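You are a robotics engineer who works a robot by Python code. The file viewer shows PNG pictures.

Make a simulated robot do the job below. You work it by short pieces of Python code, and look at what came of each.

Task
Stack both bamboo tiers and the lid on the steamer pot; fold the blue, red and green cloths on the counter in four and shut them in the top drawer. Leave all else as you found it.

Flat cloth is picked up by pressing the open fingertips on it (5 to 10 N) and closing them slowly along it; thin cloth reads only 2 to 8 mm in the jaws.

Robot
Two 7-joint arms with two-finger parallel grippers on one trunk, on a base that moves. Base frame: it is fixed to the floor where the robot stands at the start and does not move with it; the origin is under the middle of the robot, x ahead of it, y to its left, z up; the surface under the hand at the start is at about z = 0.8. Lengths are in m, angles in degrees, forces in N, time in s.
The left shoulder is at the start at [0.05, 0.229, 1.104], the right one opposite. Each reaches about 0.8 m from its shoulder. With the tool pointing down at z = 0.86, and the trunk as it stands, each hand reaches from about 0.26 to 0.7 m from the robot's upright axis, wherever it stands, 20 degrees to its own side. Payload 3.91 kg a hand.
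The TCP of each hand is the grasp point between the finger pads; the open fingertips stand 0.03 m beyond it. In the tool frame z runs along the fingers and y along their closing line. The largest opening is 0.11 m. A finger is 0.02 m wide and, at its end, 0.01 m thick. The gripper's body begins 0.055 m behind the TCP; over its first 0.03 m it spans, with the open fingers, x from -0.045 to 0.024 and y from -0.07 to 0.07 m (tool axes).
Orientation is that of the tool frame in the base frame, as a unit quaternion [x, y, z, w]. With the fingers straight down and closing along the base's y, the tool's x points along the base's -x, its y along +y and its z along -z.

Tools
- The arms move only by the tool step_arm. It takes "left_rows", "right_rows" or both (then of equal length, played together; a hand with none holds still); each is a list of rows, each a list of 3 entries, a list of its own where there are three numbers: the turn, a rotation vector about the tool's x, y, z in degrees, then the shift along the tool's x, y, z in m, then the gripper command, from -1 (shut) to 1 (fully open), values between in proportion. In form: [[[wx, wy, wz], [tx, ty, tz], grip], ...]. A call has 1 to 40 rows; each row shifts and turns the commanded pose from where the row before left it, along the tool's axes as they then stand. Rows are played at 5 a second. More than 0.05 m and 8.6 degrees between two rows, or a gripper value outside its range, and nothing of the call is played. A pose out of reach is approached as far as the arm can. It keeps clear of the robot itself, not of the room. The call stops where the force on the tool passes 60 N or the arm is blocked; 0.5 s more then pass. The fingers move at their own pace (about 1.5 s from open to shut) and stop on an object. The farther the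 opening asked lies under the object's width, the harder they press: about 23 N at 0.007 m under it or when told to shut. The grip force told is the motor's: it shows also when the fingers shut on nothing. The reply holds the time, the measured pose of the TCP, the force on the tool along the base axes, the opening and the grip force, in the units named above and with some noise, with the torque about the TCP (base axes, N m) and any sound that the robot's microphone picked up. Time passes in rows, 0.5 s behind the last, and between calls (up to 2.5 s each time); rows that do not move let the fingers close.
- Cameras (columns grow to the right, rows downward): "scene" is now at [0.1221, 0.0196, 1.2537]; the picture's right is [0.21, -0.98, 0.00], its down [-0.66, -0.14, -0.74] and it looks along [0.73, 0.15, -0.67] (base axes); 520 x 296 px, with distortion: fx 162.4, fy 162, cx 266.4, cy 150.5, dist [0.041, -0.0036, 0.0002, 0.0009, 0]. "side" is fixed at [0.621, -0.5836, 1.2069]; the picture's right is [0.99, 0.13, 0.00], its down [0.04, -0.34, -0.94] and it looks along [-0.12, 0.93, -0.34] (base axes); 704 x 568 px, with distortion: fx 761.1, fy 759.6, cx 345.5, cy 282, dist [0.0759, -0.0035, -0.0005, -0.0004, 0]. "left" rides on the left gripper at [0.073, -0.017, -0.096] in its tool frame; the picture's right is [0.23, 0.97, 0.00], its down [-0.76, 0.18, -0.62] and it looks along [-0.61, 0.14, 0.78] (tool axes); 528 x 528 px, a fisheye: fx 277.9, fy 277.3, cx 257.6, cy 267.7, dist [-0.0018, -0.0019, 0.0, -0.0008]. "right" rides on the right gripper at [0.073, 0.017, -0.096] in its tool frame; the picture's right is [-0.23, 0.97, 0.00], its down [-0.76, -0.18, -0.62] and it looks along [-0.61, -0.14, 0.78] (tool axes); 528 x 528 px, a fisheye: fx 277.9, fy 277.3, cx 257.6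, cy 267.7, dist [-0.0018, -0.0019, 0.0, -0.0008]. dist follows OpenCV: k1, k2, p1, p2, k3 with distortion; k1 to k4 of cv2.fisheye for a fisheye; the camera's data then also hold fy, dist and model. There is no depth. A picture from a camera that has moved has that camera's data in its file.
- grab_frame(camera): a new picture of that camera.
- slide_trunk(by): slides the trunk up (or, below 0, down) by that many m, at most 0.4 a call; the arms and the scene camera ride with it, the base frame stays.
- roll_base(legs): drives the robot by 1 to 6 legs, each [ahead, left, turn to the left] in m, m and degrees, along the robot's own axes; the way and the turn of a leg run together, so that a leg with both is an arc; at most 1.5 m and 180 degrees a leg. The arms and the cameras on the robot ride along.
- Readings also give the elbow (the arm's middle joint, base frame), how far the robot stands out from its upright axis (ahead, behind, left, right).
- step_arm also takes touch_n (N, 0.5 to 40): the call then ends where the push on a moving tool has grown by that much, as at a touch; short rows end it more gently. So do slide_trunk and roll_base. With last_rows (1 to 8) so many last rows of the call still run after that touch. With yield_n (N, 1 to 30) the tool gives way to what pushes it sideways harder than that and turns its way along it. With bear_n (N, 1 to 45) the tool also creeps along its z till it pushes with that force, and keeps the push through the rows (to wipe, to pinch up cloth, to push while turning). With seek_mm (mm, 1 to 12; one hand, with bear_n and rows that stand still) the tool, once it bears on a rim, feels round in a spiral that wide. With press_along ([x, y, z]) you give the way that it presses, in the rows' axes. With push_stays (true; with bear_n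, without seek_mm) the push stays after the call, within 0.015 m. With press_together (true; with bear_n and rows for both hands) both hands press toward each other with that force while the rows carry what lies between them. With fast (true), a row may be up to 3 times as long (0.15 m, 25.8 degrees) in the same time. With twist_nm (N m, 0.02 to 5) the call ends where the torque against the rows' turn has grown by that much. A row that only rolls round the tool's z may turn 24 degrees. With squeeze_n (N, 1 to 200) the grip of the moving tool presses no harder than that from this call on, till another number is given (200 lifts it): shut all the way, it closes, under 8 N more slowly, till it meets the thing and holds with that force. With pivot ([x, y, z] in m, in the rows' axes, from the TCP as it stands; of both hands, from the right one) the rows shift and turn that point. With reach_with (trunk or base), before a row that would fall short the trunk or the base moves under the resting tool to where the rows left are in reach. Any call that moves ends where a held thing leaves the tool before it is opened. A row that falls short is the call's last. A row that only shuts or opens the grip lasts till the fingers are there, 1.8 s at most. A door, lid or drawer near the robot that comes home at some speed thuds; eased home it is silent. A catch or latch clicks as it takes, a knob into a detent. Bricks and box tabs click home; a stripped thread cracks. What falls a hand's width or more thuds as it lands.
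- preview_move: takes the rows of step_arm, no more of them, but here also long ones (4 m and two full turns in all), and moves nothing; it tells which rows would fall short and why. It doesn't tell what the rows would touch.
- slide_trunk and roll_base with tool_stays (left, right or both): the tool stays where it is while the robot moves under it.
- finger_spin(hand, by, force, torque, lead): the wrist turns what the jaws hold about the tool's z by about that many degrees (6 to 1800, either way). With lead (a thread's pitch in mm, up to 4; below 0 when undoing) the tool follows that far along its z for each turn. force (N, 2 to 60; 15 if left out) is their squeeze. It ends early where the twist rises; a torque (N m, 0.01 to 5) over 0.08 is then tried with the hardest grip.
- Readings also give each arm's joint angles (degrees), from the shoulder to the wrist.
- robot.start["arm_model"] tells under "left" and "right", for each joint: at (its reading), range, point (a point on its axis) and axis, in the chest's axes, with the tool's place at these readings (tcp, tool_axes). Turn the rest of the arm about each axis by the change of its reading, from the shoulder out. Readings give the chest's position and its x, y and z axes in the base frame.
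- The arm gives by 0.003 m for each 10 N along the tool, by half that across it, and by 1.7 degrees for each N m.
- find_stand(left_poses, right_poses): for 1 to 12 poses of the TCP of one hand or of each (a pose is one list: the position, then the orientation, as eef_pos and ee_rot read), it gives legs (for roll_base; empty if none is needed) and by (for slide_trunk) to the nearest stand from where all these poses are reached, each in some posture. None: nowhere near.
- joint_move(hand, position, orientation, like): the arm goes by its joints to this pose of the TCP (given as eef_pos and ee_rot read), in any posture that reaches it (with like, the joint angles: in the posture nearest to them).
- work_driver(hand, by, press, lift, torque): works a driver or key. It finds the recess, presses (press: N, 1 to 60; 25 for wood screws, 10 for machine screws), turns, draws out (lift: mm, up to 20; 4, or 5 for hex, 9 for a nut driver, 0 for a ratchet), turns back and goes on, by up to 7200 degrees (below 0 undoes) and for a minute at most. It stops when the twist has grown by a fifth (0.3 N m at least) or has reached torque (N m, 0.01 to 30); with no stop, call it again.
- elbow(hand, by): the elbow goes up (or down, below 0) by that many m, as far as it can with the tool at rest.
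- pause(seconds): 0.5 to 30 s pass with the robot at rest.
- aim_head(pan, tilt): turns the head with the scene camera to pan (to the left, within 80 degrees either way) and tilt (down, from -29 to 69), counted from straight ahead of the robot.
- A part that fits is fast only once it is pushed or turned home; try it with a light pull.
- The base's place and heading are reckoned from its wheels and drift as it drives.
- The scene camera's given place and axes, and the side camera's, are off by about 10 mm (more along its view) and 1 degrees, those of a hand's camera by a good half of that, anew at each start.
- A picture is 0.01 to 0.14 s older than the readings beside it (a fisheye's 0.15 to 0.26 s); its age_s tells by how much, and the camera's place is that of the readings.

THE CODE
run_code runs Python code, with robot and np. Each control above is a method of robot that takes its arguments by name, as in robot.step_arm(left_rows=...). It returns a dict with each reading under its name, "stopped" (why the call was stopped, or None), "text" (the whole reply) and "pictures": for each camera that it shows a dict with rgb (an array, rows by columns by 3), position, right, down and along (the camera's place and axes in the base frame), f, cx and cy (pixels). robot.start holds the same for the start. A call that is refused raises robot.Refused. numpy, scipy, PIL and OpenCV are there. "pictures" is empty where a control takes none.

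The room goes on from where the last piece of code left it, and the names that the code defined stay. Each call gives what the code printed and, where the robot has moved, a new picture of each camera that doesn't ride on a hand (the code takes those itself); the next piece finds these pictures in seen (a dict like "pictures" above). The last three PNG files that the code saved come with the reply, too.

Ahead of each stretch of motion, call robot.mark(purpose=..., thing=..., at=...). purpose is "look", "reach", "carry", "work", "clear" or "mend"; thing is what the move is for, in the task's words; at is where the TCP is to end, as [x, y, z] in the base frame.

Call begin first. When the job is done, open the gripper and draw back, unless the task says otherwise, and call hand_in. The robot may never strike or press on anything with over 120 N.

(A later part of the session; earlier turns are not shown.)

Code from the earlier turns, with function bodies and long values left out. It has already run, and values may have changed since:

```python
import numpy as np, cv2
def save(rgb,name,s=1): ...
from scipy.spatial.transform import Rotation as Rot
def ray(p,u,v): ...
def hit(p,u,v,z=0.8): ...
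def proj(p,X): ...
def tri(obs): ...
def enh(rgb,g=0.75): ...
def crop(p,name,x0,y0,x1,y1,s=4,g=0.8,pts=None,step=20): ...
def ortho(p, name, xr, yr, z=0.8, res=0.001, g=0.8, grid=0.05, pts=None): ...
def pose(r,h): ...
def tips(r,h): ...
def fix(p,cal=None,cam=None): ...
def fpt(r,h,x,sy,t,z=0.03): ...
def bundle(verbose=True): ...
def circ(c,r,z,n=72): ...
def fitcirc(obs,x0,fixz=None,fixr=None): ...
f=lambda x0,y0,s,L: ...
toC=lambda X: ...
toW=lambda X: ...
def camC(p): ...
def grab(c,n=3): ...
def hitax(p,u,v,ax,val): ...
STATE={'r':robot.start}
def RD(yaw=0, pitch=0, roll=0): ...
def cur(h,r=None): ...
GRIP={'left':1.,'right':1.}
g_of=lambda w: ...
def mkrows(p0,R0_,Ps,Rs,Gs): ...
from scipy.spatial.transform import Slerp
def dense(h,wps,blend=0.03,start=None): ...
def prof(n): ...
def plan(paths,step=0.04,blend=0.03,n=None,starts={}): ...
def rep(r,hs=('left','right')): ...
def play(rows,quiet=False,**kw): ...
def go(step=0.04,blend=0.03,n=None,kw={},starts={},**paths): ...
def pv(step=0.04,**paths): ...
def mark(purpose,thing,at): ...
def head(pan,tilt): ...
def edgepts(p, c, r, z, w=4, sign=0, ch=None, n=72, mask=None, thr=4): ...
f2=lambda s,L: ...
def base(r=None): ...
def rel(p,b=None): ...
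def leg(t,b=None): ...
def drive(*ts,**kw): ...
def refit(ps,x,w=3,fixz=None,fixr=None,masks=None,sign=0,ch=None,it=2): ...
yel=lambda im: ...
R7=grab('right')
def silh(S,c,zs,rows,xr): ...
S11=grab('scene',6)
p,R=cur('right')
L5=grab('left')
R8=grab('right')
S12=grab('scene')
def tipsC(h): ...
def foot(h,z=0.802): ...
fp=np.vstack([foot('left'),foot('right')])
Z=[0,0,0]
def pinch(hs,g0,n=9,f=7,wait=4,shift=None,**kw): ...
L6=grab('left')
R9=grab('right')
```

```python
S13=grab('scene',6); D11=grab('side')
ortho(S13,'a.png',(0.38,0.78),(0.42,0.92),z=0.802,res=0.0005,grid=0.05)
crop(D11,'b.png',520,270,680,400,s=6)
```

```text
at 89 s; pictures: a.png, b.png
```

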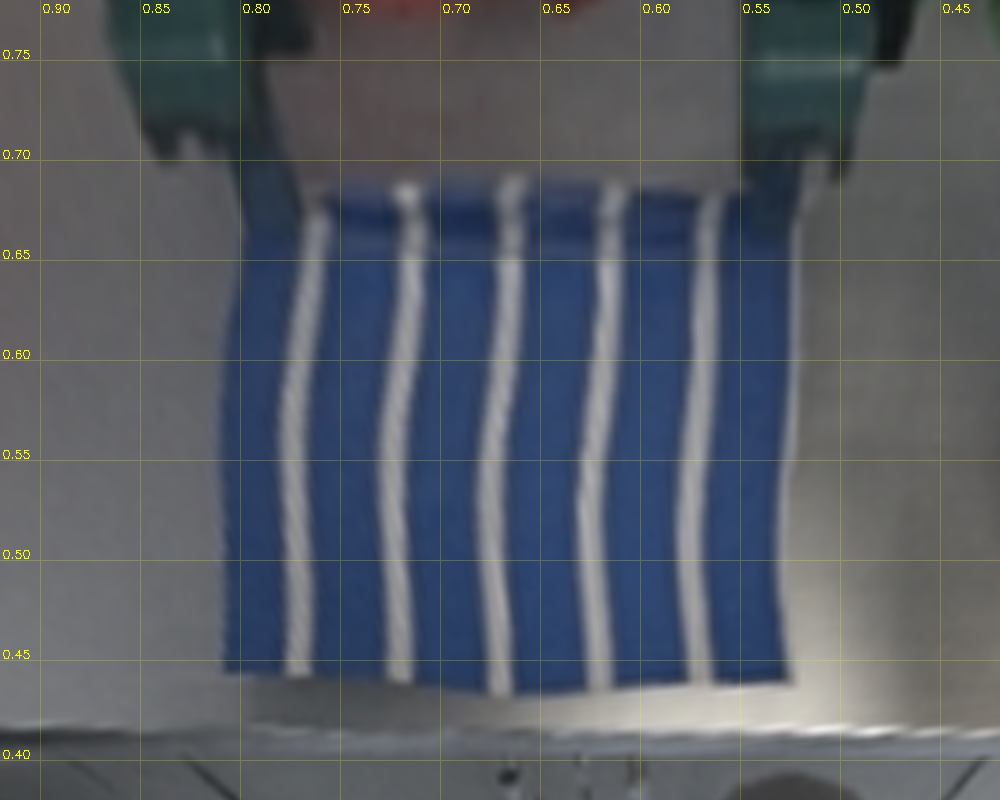

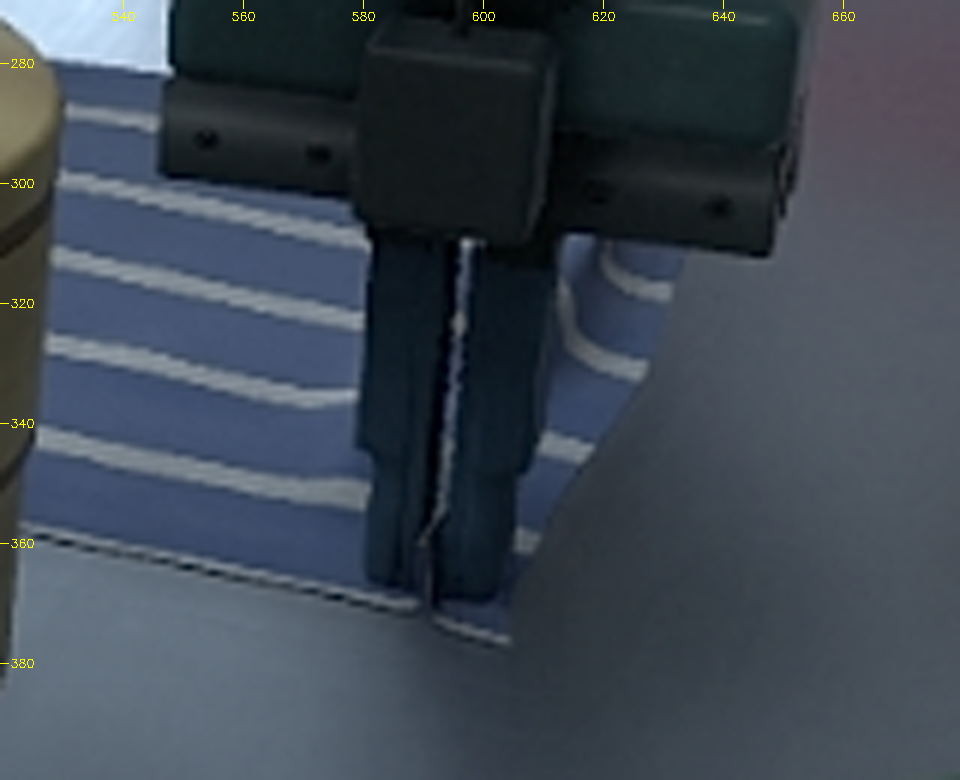

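```python
def tipwp(tip,R,g=None): return (np.array(tip,float)-0.03*R[:,2],R,g)
def tip(h): p,R=cur(h); return p+0.03*R[:,2]
def arc(a,b,h,R0_,R1_,n=10,g=-1,pw=0.8):
    sl=Slerp([0,1],Rot.from_matrix([R0_,R1_])); out=[]
    for t in np.linspace(0,1,n+1)[1:]:
        s=0.5*t+0.5*(1-np.cos(np.pi*t))/2
        q=np.array(a)*(1-s)+np.array(b)*s+[0,0,h*np.sin(np.pi*t)**pw if t<1 else 0]
        out.append(tipwp(q,sl(t).as_matrix(),g))
    return out
mark('work','blue cloth',[0.48,0.546,0.842])
r=go(right=arc(tip('right'),[0.495,0.546,0.816],0.066,RD(-90),RD(-90,30)),left=arc(tip('left'),[0.501,0.788,0.818],0.066,RD(-90),RD(-90,30)),step=0.022,blend=0.008)
L7=grab('left'); R10=grab('right'); S14=grab('scene',4)
crop(L7,'a.png',0,0,528,400,s=2,step=40); crop(R10,'b.png',0,0,528,400,s=2,step=40); ortho(S14,'c.png',(0.38,0.78),(0.42,0.92),z=0.804,res=0.0005,grid=0.05)
```

```text
right p [0.4804 0.546  0.8377] yaw -90.6 z [ 0.499 -0.001 -0.866] F [0.6 1.  0.2] T [-0.09  0.07 -0.07] gap 0.003 gf 3.1 elb [0.39 0.25 1.05] q [62.6, 23.9, -99.3, 114.6, -151.4, 86.2, 7.8]
left p [0.4855 0.7894 0.8394] yaw -90.3 z [ 0.498  0.001 -0.867] F [ 0.   0.  -0.3] T [-0.    0.03 -0.02] gap 0.0022 gf 22.6 elb [0.31 1.06 1.1 ] q [65.5, 55.9, -102.9, 126.0, 26.7, -68.6, -2.6]
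t 92.1 stopped None base [0.089 0.589] -0.6 chest z 1.1866
  >> left joints allow a turn about the tool's z of: [200.0, -260.0] | right joints allow a turn about the tool's z of: [180.0, -220.0] | stops so far: 1
at 92 s; pictures: scene, side, a.png, b.png, c.png
```

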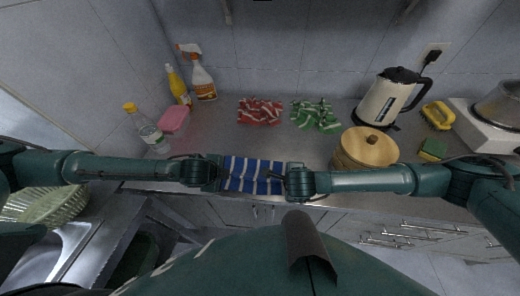

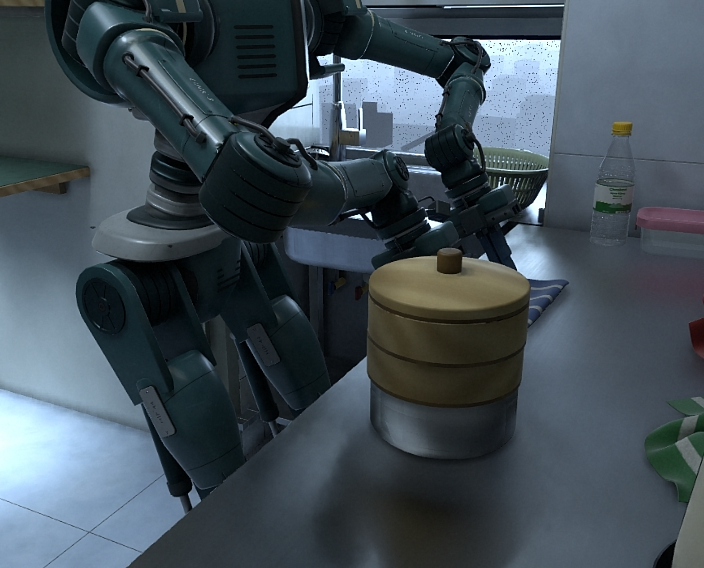

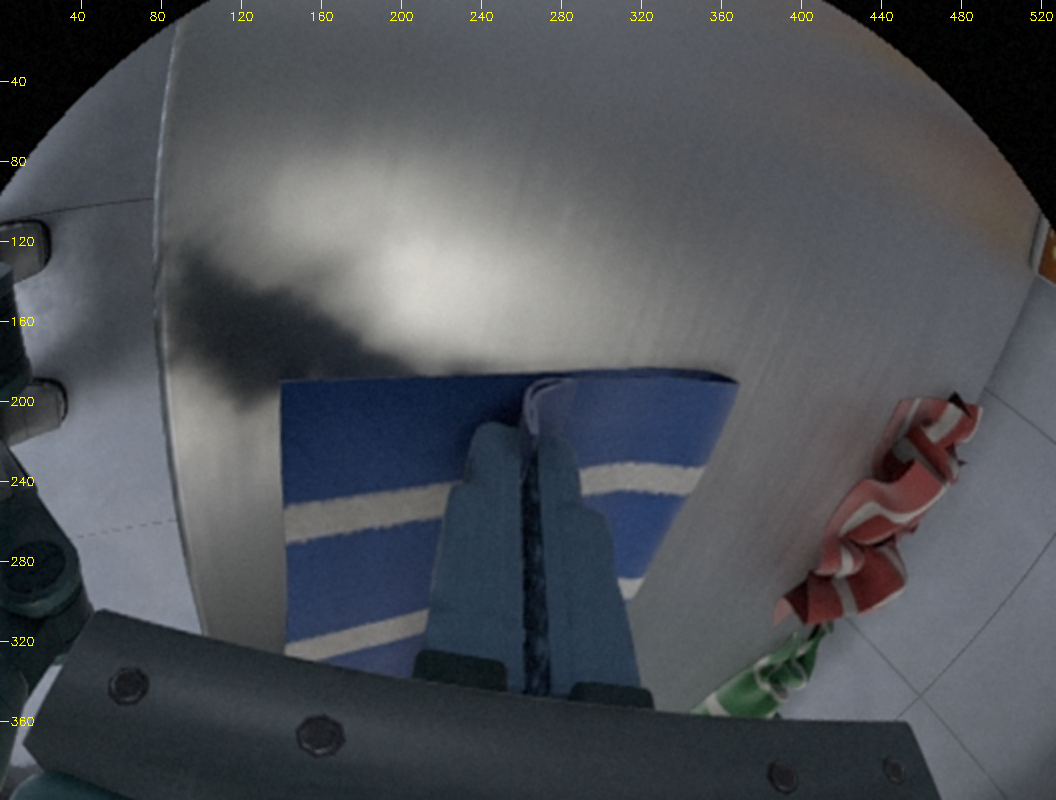

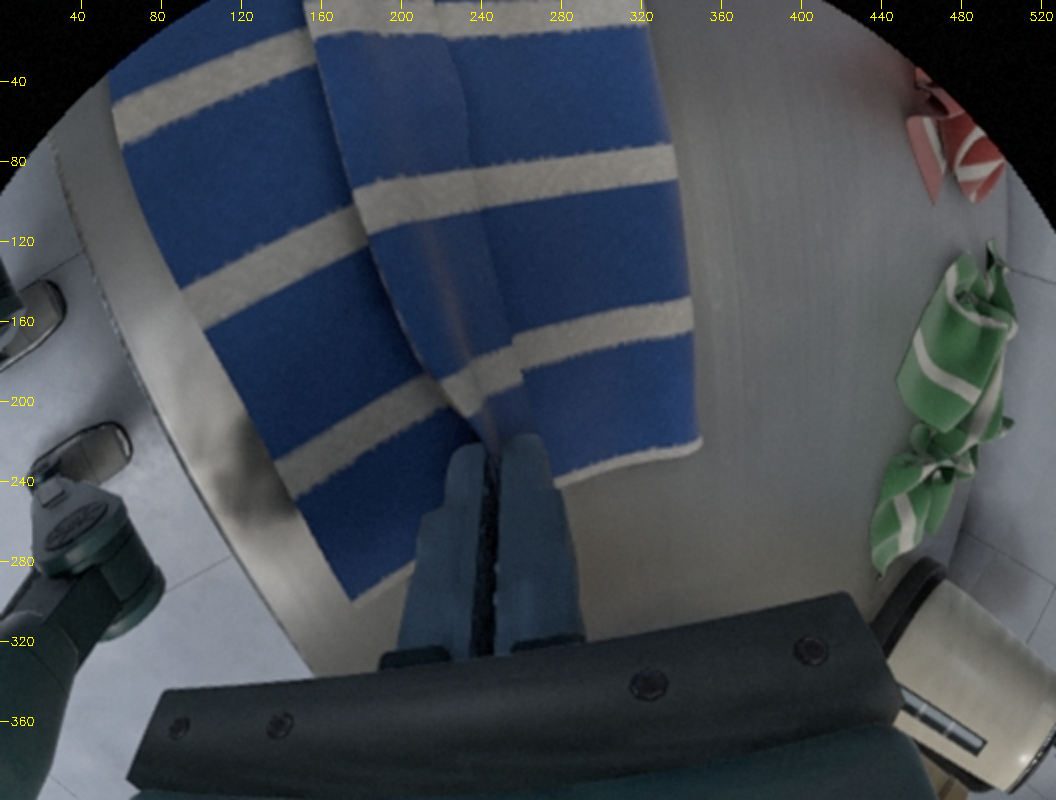

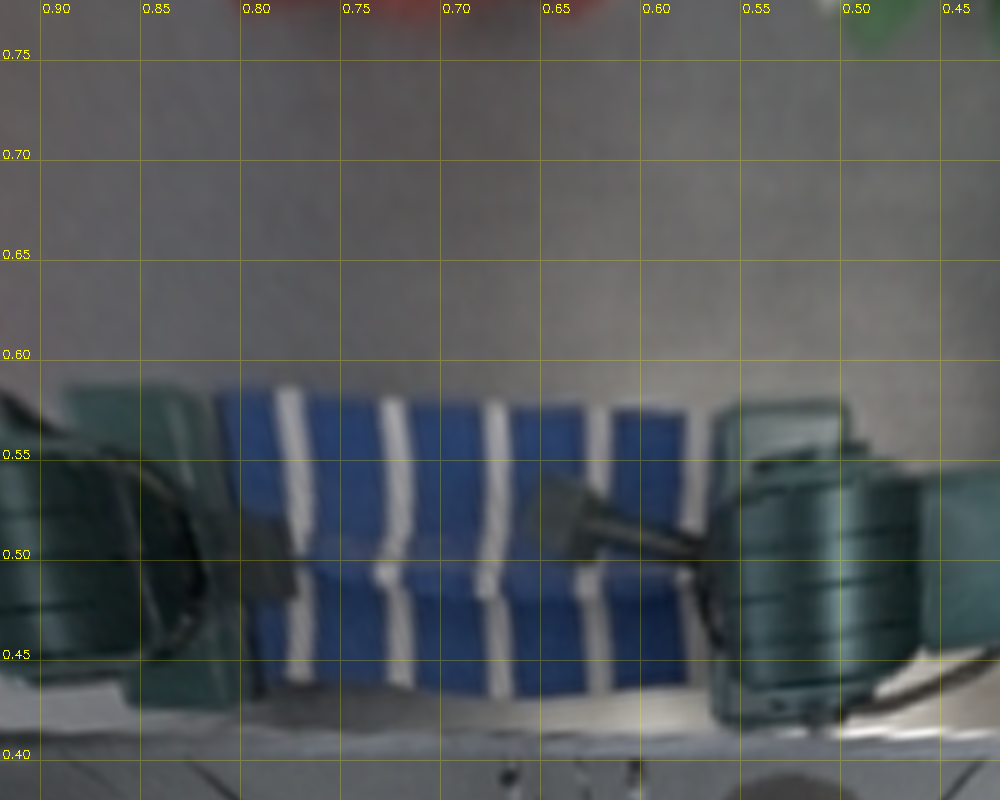

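```python
mark('clear','blue cloth',cur('right')[0])
w={}
for h in('left','right'):
    p,R=cur(h); w[h]=[(p+0.008*R[:,1],R,g_of(0.036))]
r=go(n=3,**w)
L8=grab('left'); R11=grab('right'); S15=grab('scene',4)
crop(L8,'a.png',100,120,400,340,s=3,step=40); crop(R11,'b.png',0,0,528,400,s=2,step=40)
```

```text
left p [0.4926 0.7894 0.8438] yaw -90.3 z [ 0.498  0.001 -0.867] F [-0.4 -0.1  0.1] T [ 0.   -0.03 -0.03] gap 0.0355 gf 0.0 elb [0.31 1.06 1.11] q [66.4, 55.7, -102.2, 125.2, 28.3, -68.4, -3.6]
right p [0.4875 0.5465 0.8431] yaw -90.5 z [ 0.497 -0.001 -0.868] F [-0.2  1.   2.6] T [-0.1   0.07 -0.07] gap 0.0363 gf 0.1 elb [0.39 0.25 1.05] q [63.3, 23.9, -98.5, 114.0, -150.2, 85.8, 6.8]
t 93.3 stopped None base [0.089 0.589] -0.6 chest z 1.1866
  >> left joints allow a turn about the tool's z of: [200.0, -260.0] | right joints allow a turn about the tool's z of: [180.0, -220.0] | stops so far: 1
at 93 s; pictures: scene, side, a.png, b.png
```

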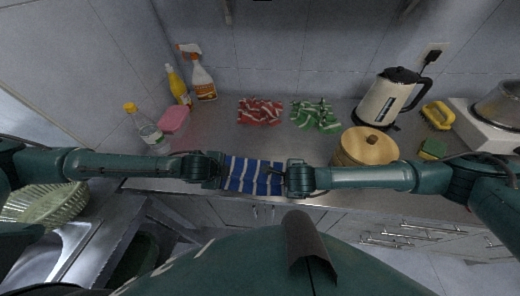

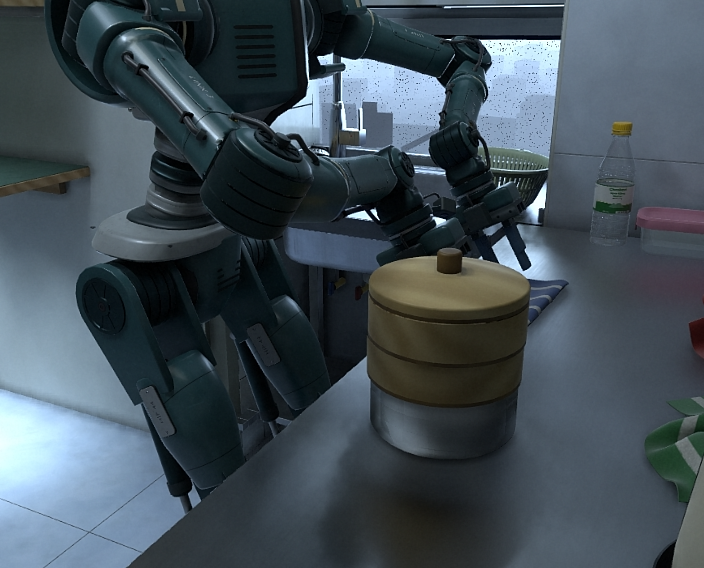

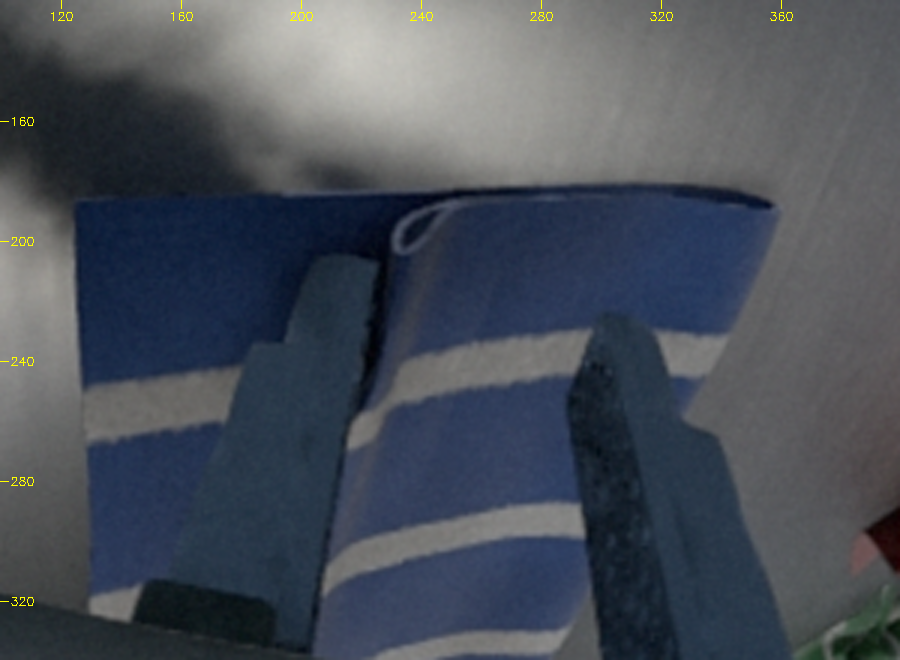

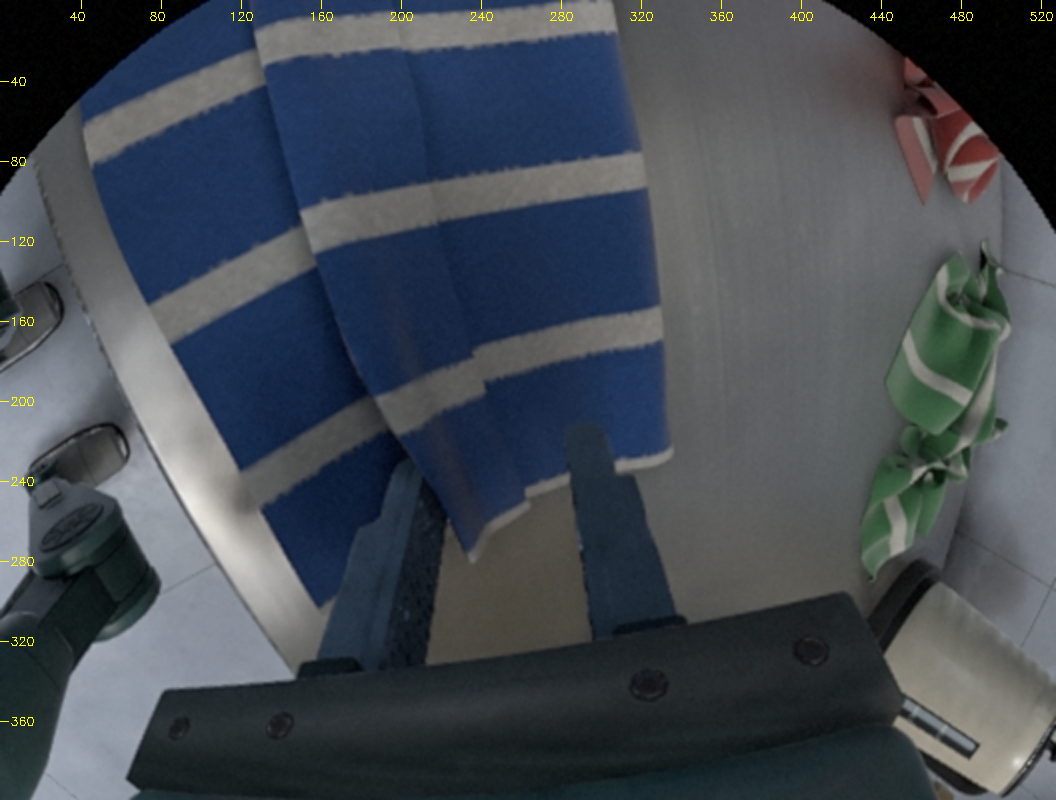

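```python
L8=grab('left',8); R11=grab('right',8)
ortho(L8,'a.png',(0.40,0.62),(0.66,0.86),z=0.806,res=0.00025,grid=0.02,g=0.6)
ortho(R11,'b.png',(0.40,0.62),(0.49,0.75),z=0.804,res=0.00025,grid=0.02,g=0.6)
crop(L8,'c.png',200,160,340,260,s=8,g=0.55)
```

```text
at 93 s; pictures: a.png, b.png, c.png
```

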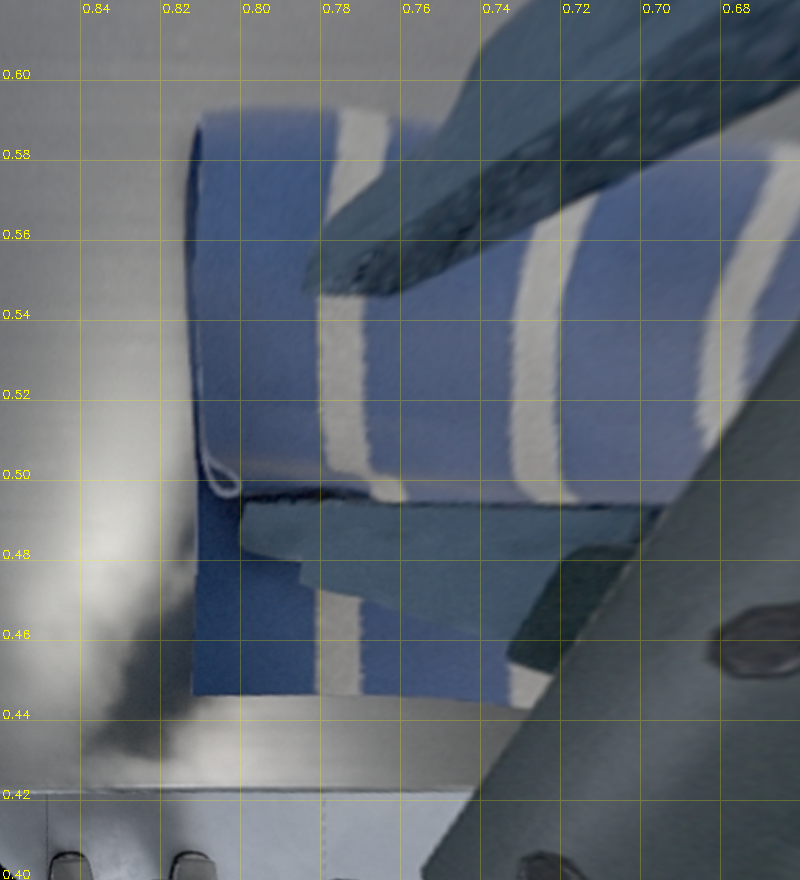

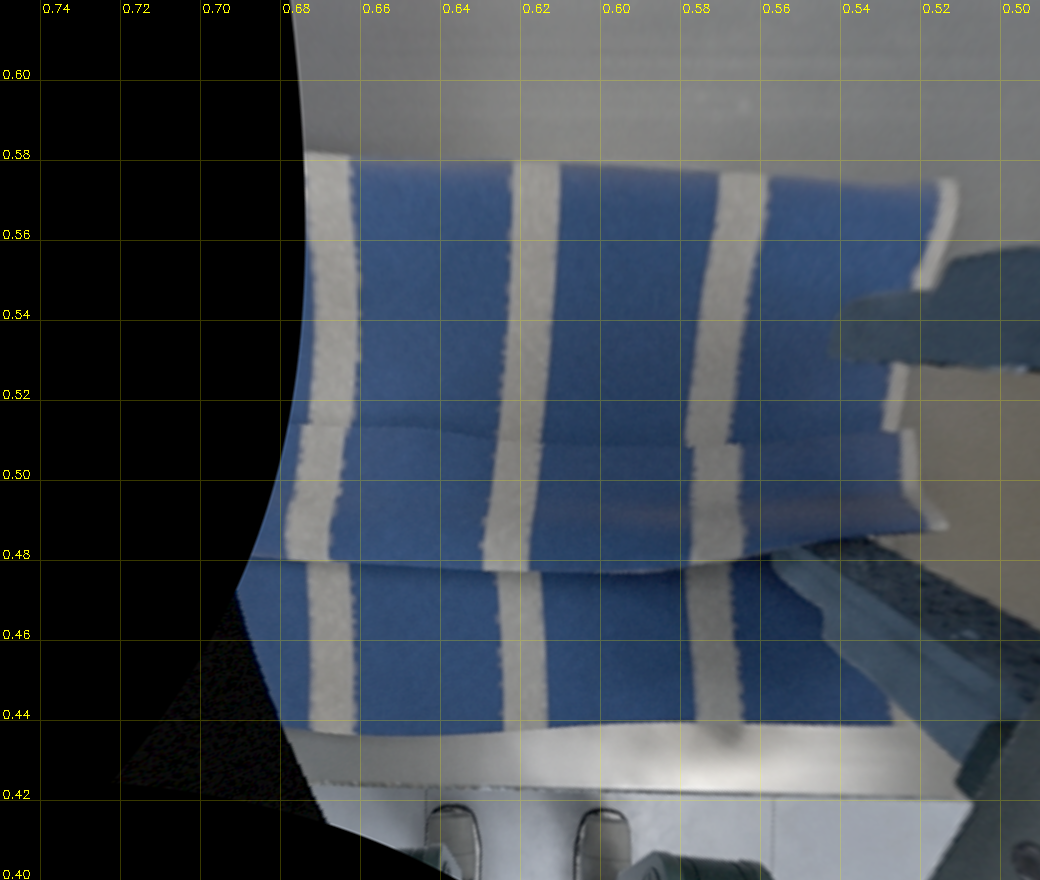

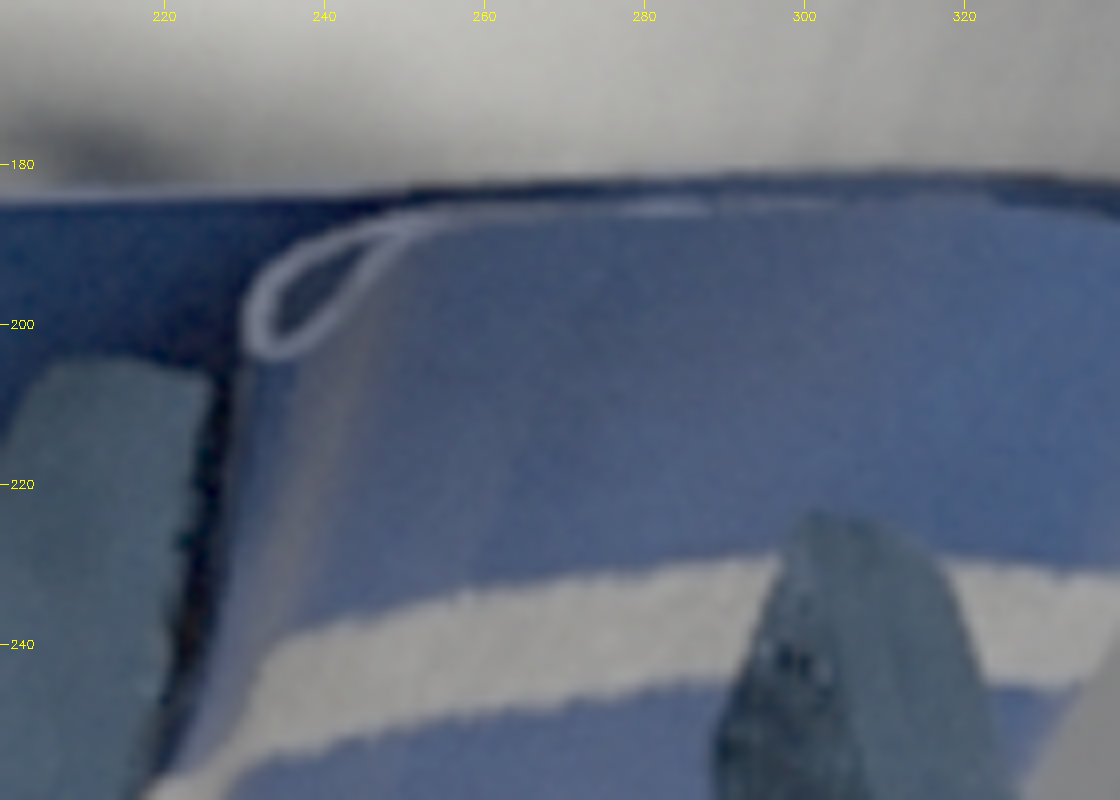

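```python
R30=RD(-90,30)
cp=np.array([-0.0082,0,-0.039])
mark('mend','blue cloth',np.array([0.504,0.572,0.811])-cp)
w={}
for h,c in(('right',[0.504,0.572,0.811]),('left',[0.511,0.768,0.811])):
    p,R=cur(h); t=np.array(c)-cp
    w[h]=[(p+[-0.004,0,0.022],R30,None),(t+[0,0,0.016],R30,None),(t,R30,None)]
r=go(step=0.014,blend=0.006,**w)
L9=grab('left'); R12=grab('right')
rows={}
for h in w:
    R=cur(h)[1]; d=R.T@np.array([-0.056/8,0,0]); rows[h]=[[Z,Z,GRIP[h]]]*3+[[Z,d.tolist(),GRIP[h]]]*8
r=play(rows,bear_n=2.5,press_along=(R30.T@np.array([0,0,-1.])).tolist())
L10=grab('left'); R13=grab('right')
crop(L9,'a.png',100,120,400,340,s=3,step=40); crop(L10,'b.png',100,120,400,340,s=3,step=40); crop(R13,'c.png',0,0,528,400,s=2,step=40)
```

```text
right p [0.512 0.572 0.849] yaw -89.9 z [ 0.503 -0.004 -0.864] F [0.7 0.9 0.3] T [-0.08  0.07 -0.06] gap 0.0363 gf 0.1 elb [0.4  0.28 1.06] q [64.7, 18.9, -96.8, 107.3, -147.8, 85.2, 4.1]
left p [0.5188 0.7682 0.8496] yaw -90.3 z [ 0.498  0.001 -0.867] F [-0.3 -0.   0.1] T [-0.01 -0.01 -0.02] gap 0.0355 gf 0.1 elb [0.34 1.04 1.1 ] q [67.5, 50.3, -99.9, 120.5, 32.1, -69.6, -5.1]
t 95.4 stopped None base [0.089 0.589] -0.6 chest z 1.1866
  >> left joints allow a turn about the tool's z of: [200.0, -250.0] | right joints allow a turn about the tool's z of: [190.0, -220.0] | stops so far: 1
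right p [0.4548 0.5718 0.8452] yaw -89.9 z [ 0.507 -0.004 -0.862] F [1.2 1.3 3.3] T [-0.09  0.04 -0.06] gap 0.0359 gf 0.0 elb [0.4  0.28 1.04] q [61.6, 18.7, -99.8, 116.1, -152.3, 92.0, 11.0]
left p [0.463  0.7675 0.8444] yaw -90.2 z [ 0.501  0.002 -0.866] F [ 0.4 -0.1  3. ] T [-0.02 -0.03 -0.04] gap 0.0352 gf 0.0 elb [0.32 1.05 1.09] q [62.9, 53.2, -101.6, 129.9, 24.3, -74.7, 0.7]
t 98.2 stopped None base [0.089 0.589] -0.6 chest z 1.1866
  >> left joints allow a turn about the tool's z of: [200.0, -250.0] | right joints allow a turn about the tool's z of: [170.0, -230.0] | stops so far: 1
at 98 s; pictures: scene, side, a.png, b.png, c.png
```

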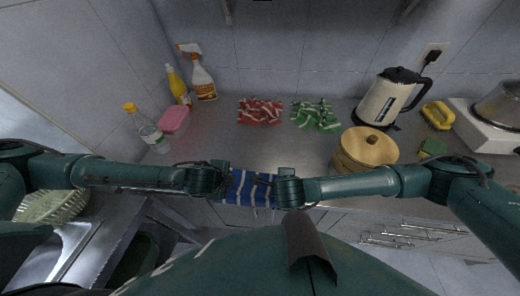

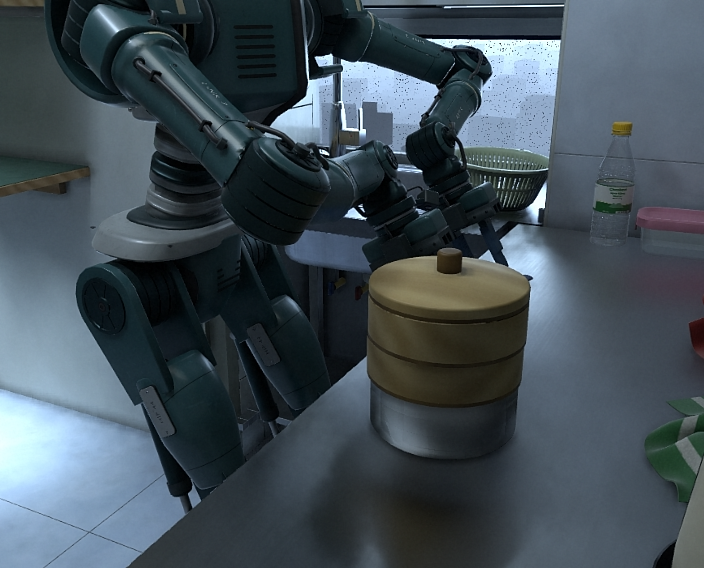

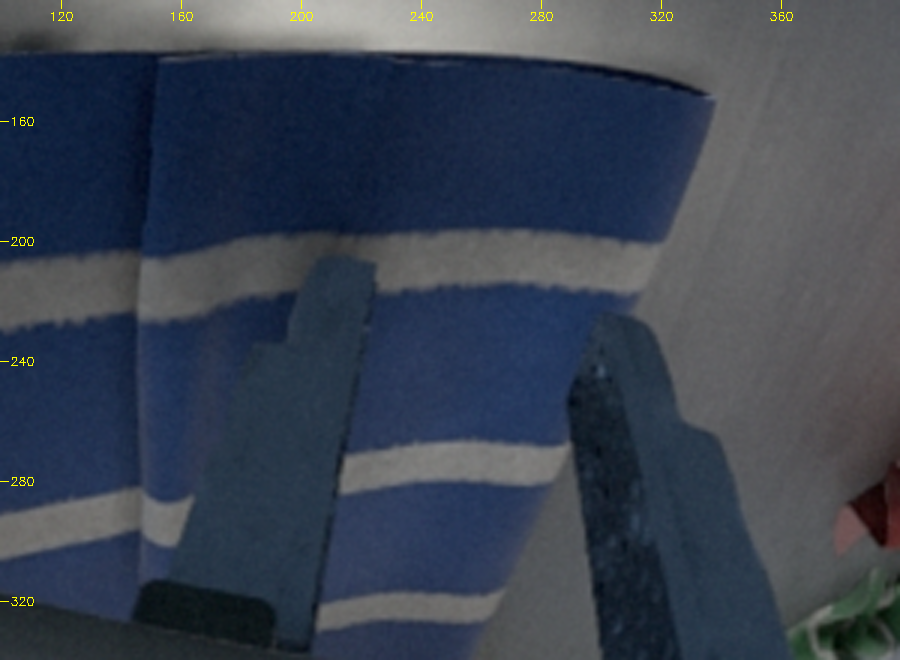

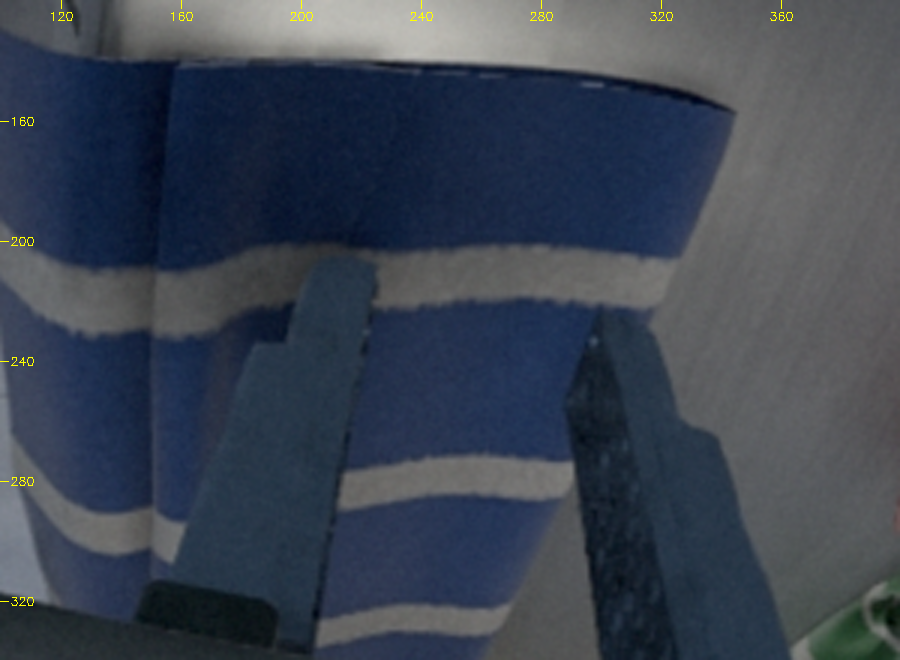

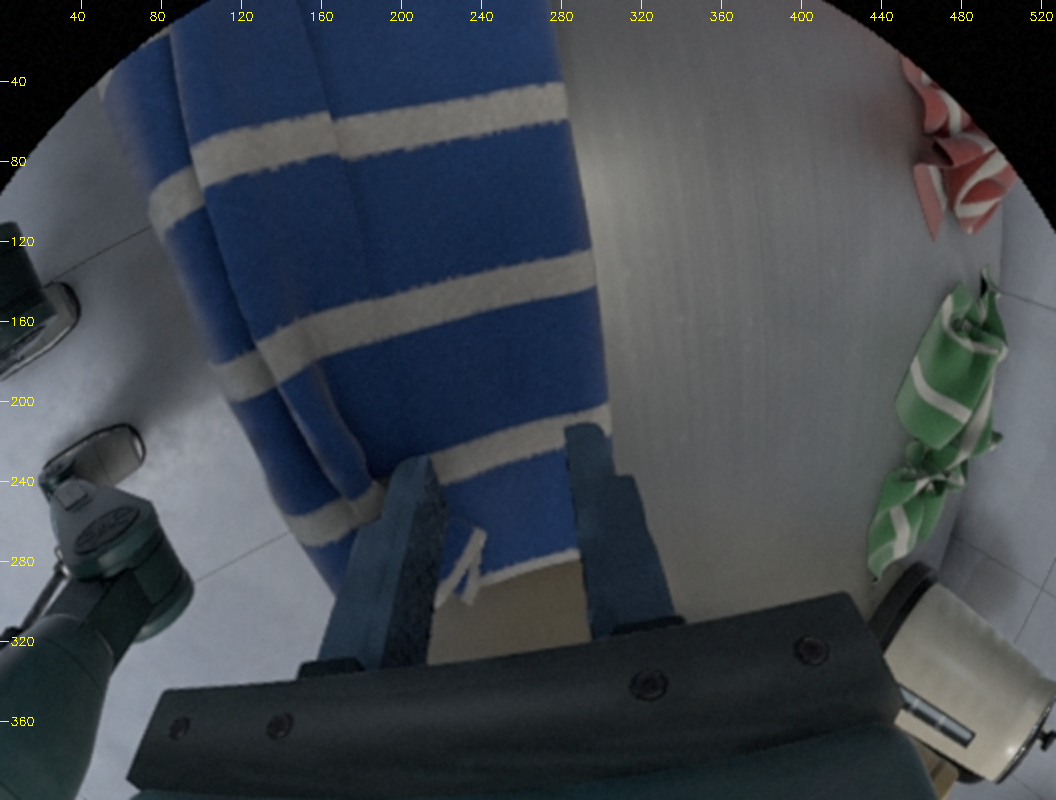

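```python
mark('mend','blue cloth',[0.51,0.572,0.84])
w={}
for h,c in(('right',[0.507,0.565,0.839]),('left',[0.517,0.772,0.841])):
    p,R=cur(h); t=np.array(c)
    w[h]=[(p+[0,0,0.025],R30,None),(t+[0,0,0.022],RD(-90),-1),(t,RD(-90),-1)]
r=go(step=0.022,blend=0.008,**w)
L11=grab('left'); R14=grab('right'); S16=grab('scene')
fp=np.vstack([foot('left',0.804),foot('right',0.804)])
crop(L11,'a.png',0,40,528,400,s=2,step=40,pts=fp); crop(R14,'b.png',0,0,528,400,s=2,step=40,pts=fp)
```

```text
right p [0.508  0.5653 0.838 ] yaw -89.8 z [-0.006  0.002 -1.   ] F [ 0.2 -0.   0.1] T [-0.01  0.03  0.  ] gap 0.0 gf 16.7 elb [0.41 0.28 1.06] q [64.0, 17.3, -86.4, 91.1, -114.5, 86.3, -16.8]
left p [0.5168 0.7726 0.8398] yaw -90.0 z [-0.002 -0.006 -1.   ] F [ 0.1  0.  -0.1] T [0.01 0.01 0.01] gap 0.0 gf 17.3 elb [0.36 1.02 1.11] q [71.6, 44.4, -95.3, 102.6, 72.9, -75.2, -28.7]
t 101.1 stopped None base [0.089 0.589] -0.6 chest z 1.1871
  >> left joints allow a turn about the tool's z of: [140.0, -230.0] | right joints allow a turn about the tool's z of: [220.0, -160.0] | stops so far: 1
at 101 s; pictures: scene, side, a.png, b.png
```

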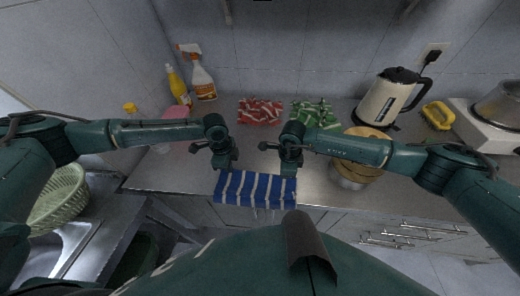

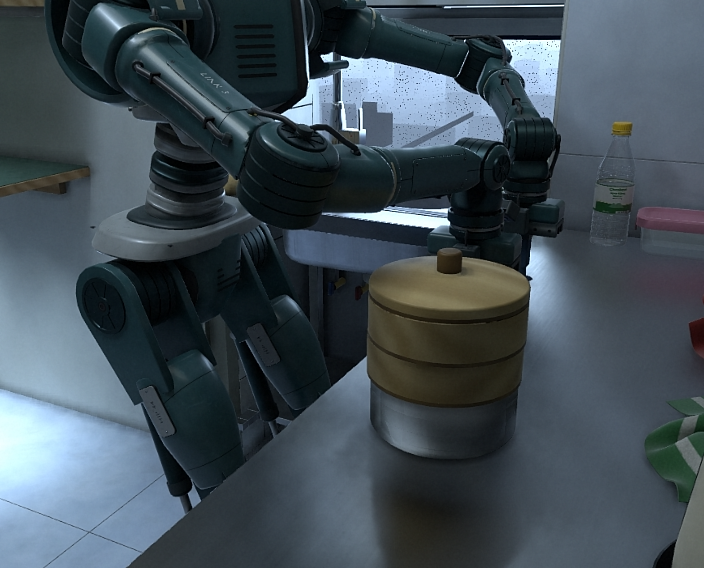

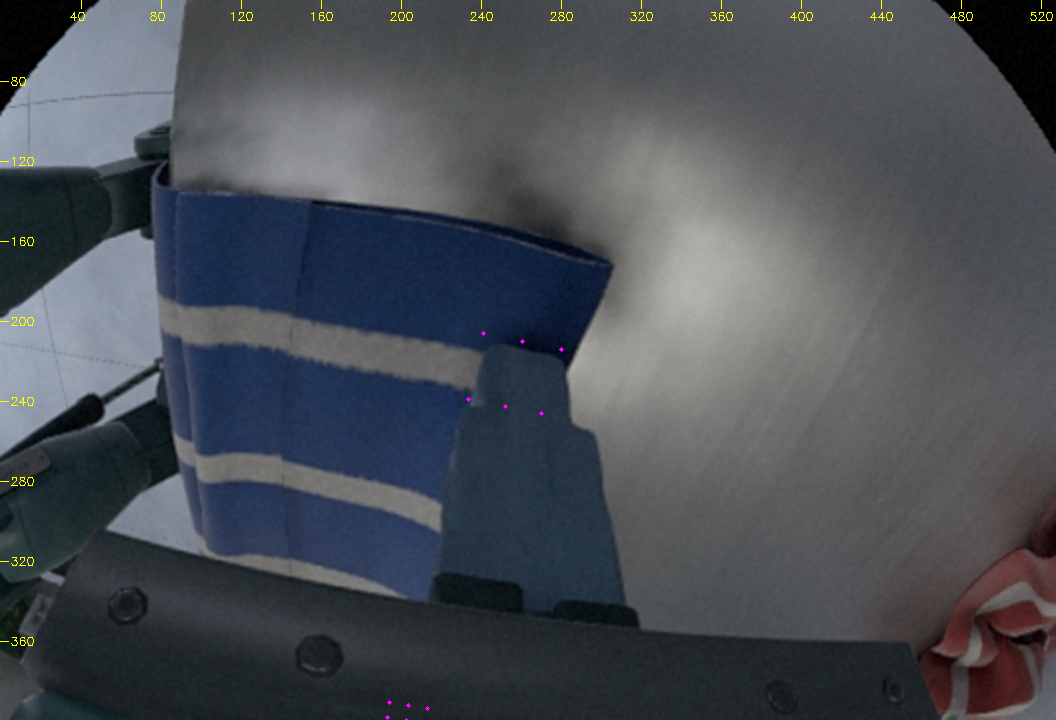

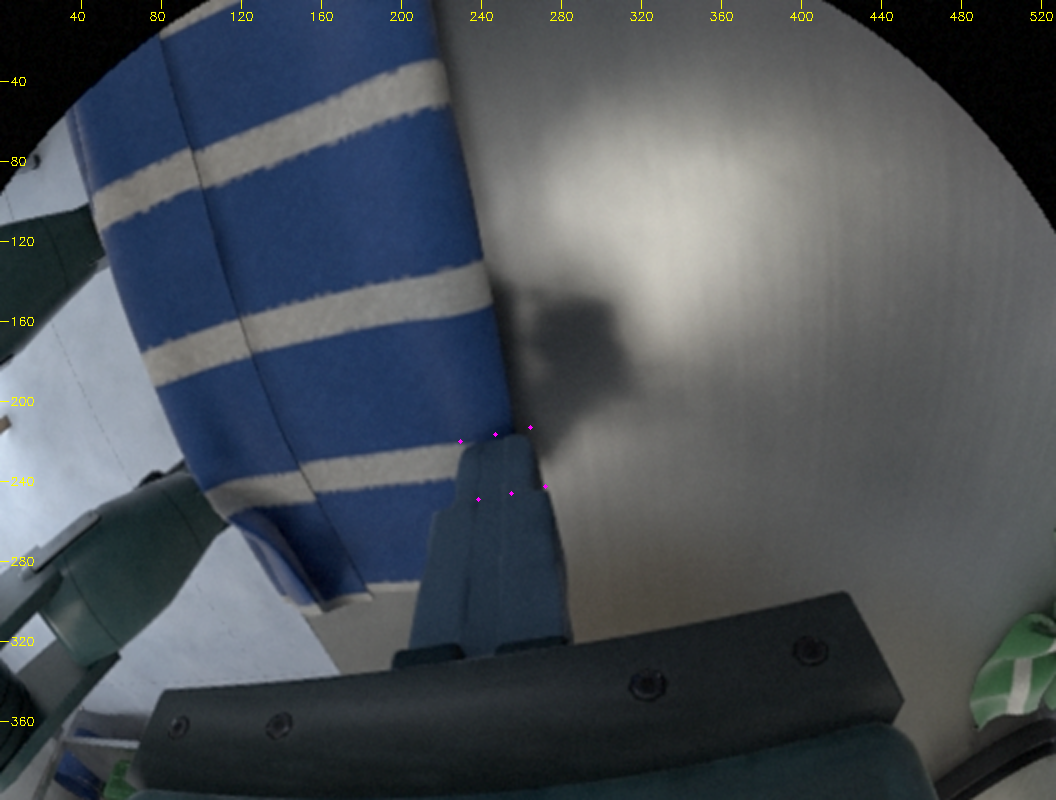

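```python
def slide(hs,d,f=3,n=8,wait=3,pre=None,**kw):
    rows={}
    for h in hs:
        R=cur(h)[1]; dd=np.array(d[h] if isinstance(d,dict) else d,float)
        rows[h]=[[Z,(R.T@np.array(pre[h],float)).tolist() if pre else Z,GRIP[h]]]+[[Z,Z,GRIP[h]]]*wait+[[Z,(R.T@dd*k).tolist(),GRIP[h]] for k in np.diff(np.r_[0,prof(n)])]
    return play(rows,bear_n=f,**kw)
mark('mend','blue cloth',[0.444,0.565,0.833])
r=slide(['left','right'],[-0.058,0,0],pre={'left':[-0.002,0,-0.002],'right':[-0.006,0,-0.002]})
L12=grab('left'); R15=grab('right'); S17=grab('scene',5)
crop(L12,'a.png',0,40,528,400,s=2,step=40); crop(R15,'b.png',0,0,528,400,s=2,step=40); crop(S17,'c.png',190,150,330,240,s=8,step=10)
```

```text
left p [0.4576 0.7729 0.8344] yaw -90.0 z [ 0.003 -0.002 -1.   ] F [ 0.6 -0.3  3.3] T [ 0.02 -0.02 -0.01] gap 0.0 gf 18.0 elb [0.34 1.04 1.11] q [68.7, 49.5, -96.8, 115.2, 67.0, -75.4, -20.2]
right p [0.4436 0.5649 0.8335] yaw -89.8 z [-0.006  0.002 -1.   ] F [ 1.  -0.1  2.6] T [0.   0.05 0.01] gap 0.0 gf 16.7 elb [0.4  0.27 1.04] q [61.1, 20.2, -88.9, 104.2, -118.2, 88.0, -6.3]
t 104.0 stopped None base [0.089 0.589] -0.6 chest z 1.1871
  >> left joints allow a turn about the tool's z of: [160.0, -200.0] | right joints allow a turn about the tool's z of: [200.0, -170.0] | stops so far: 1
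at 104 s; pictures: scene, side, a.png, b.png, c.png
```

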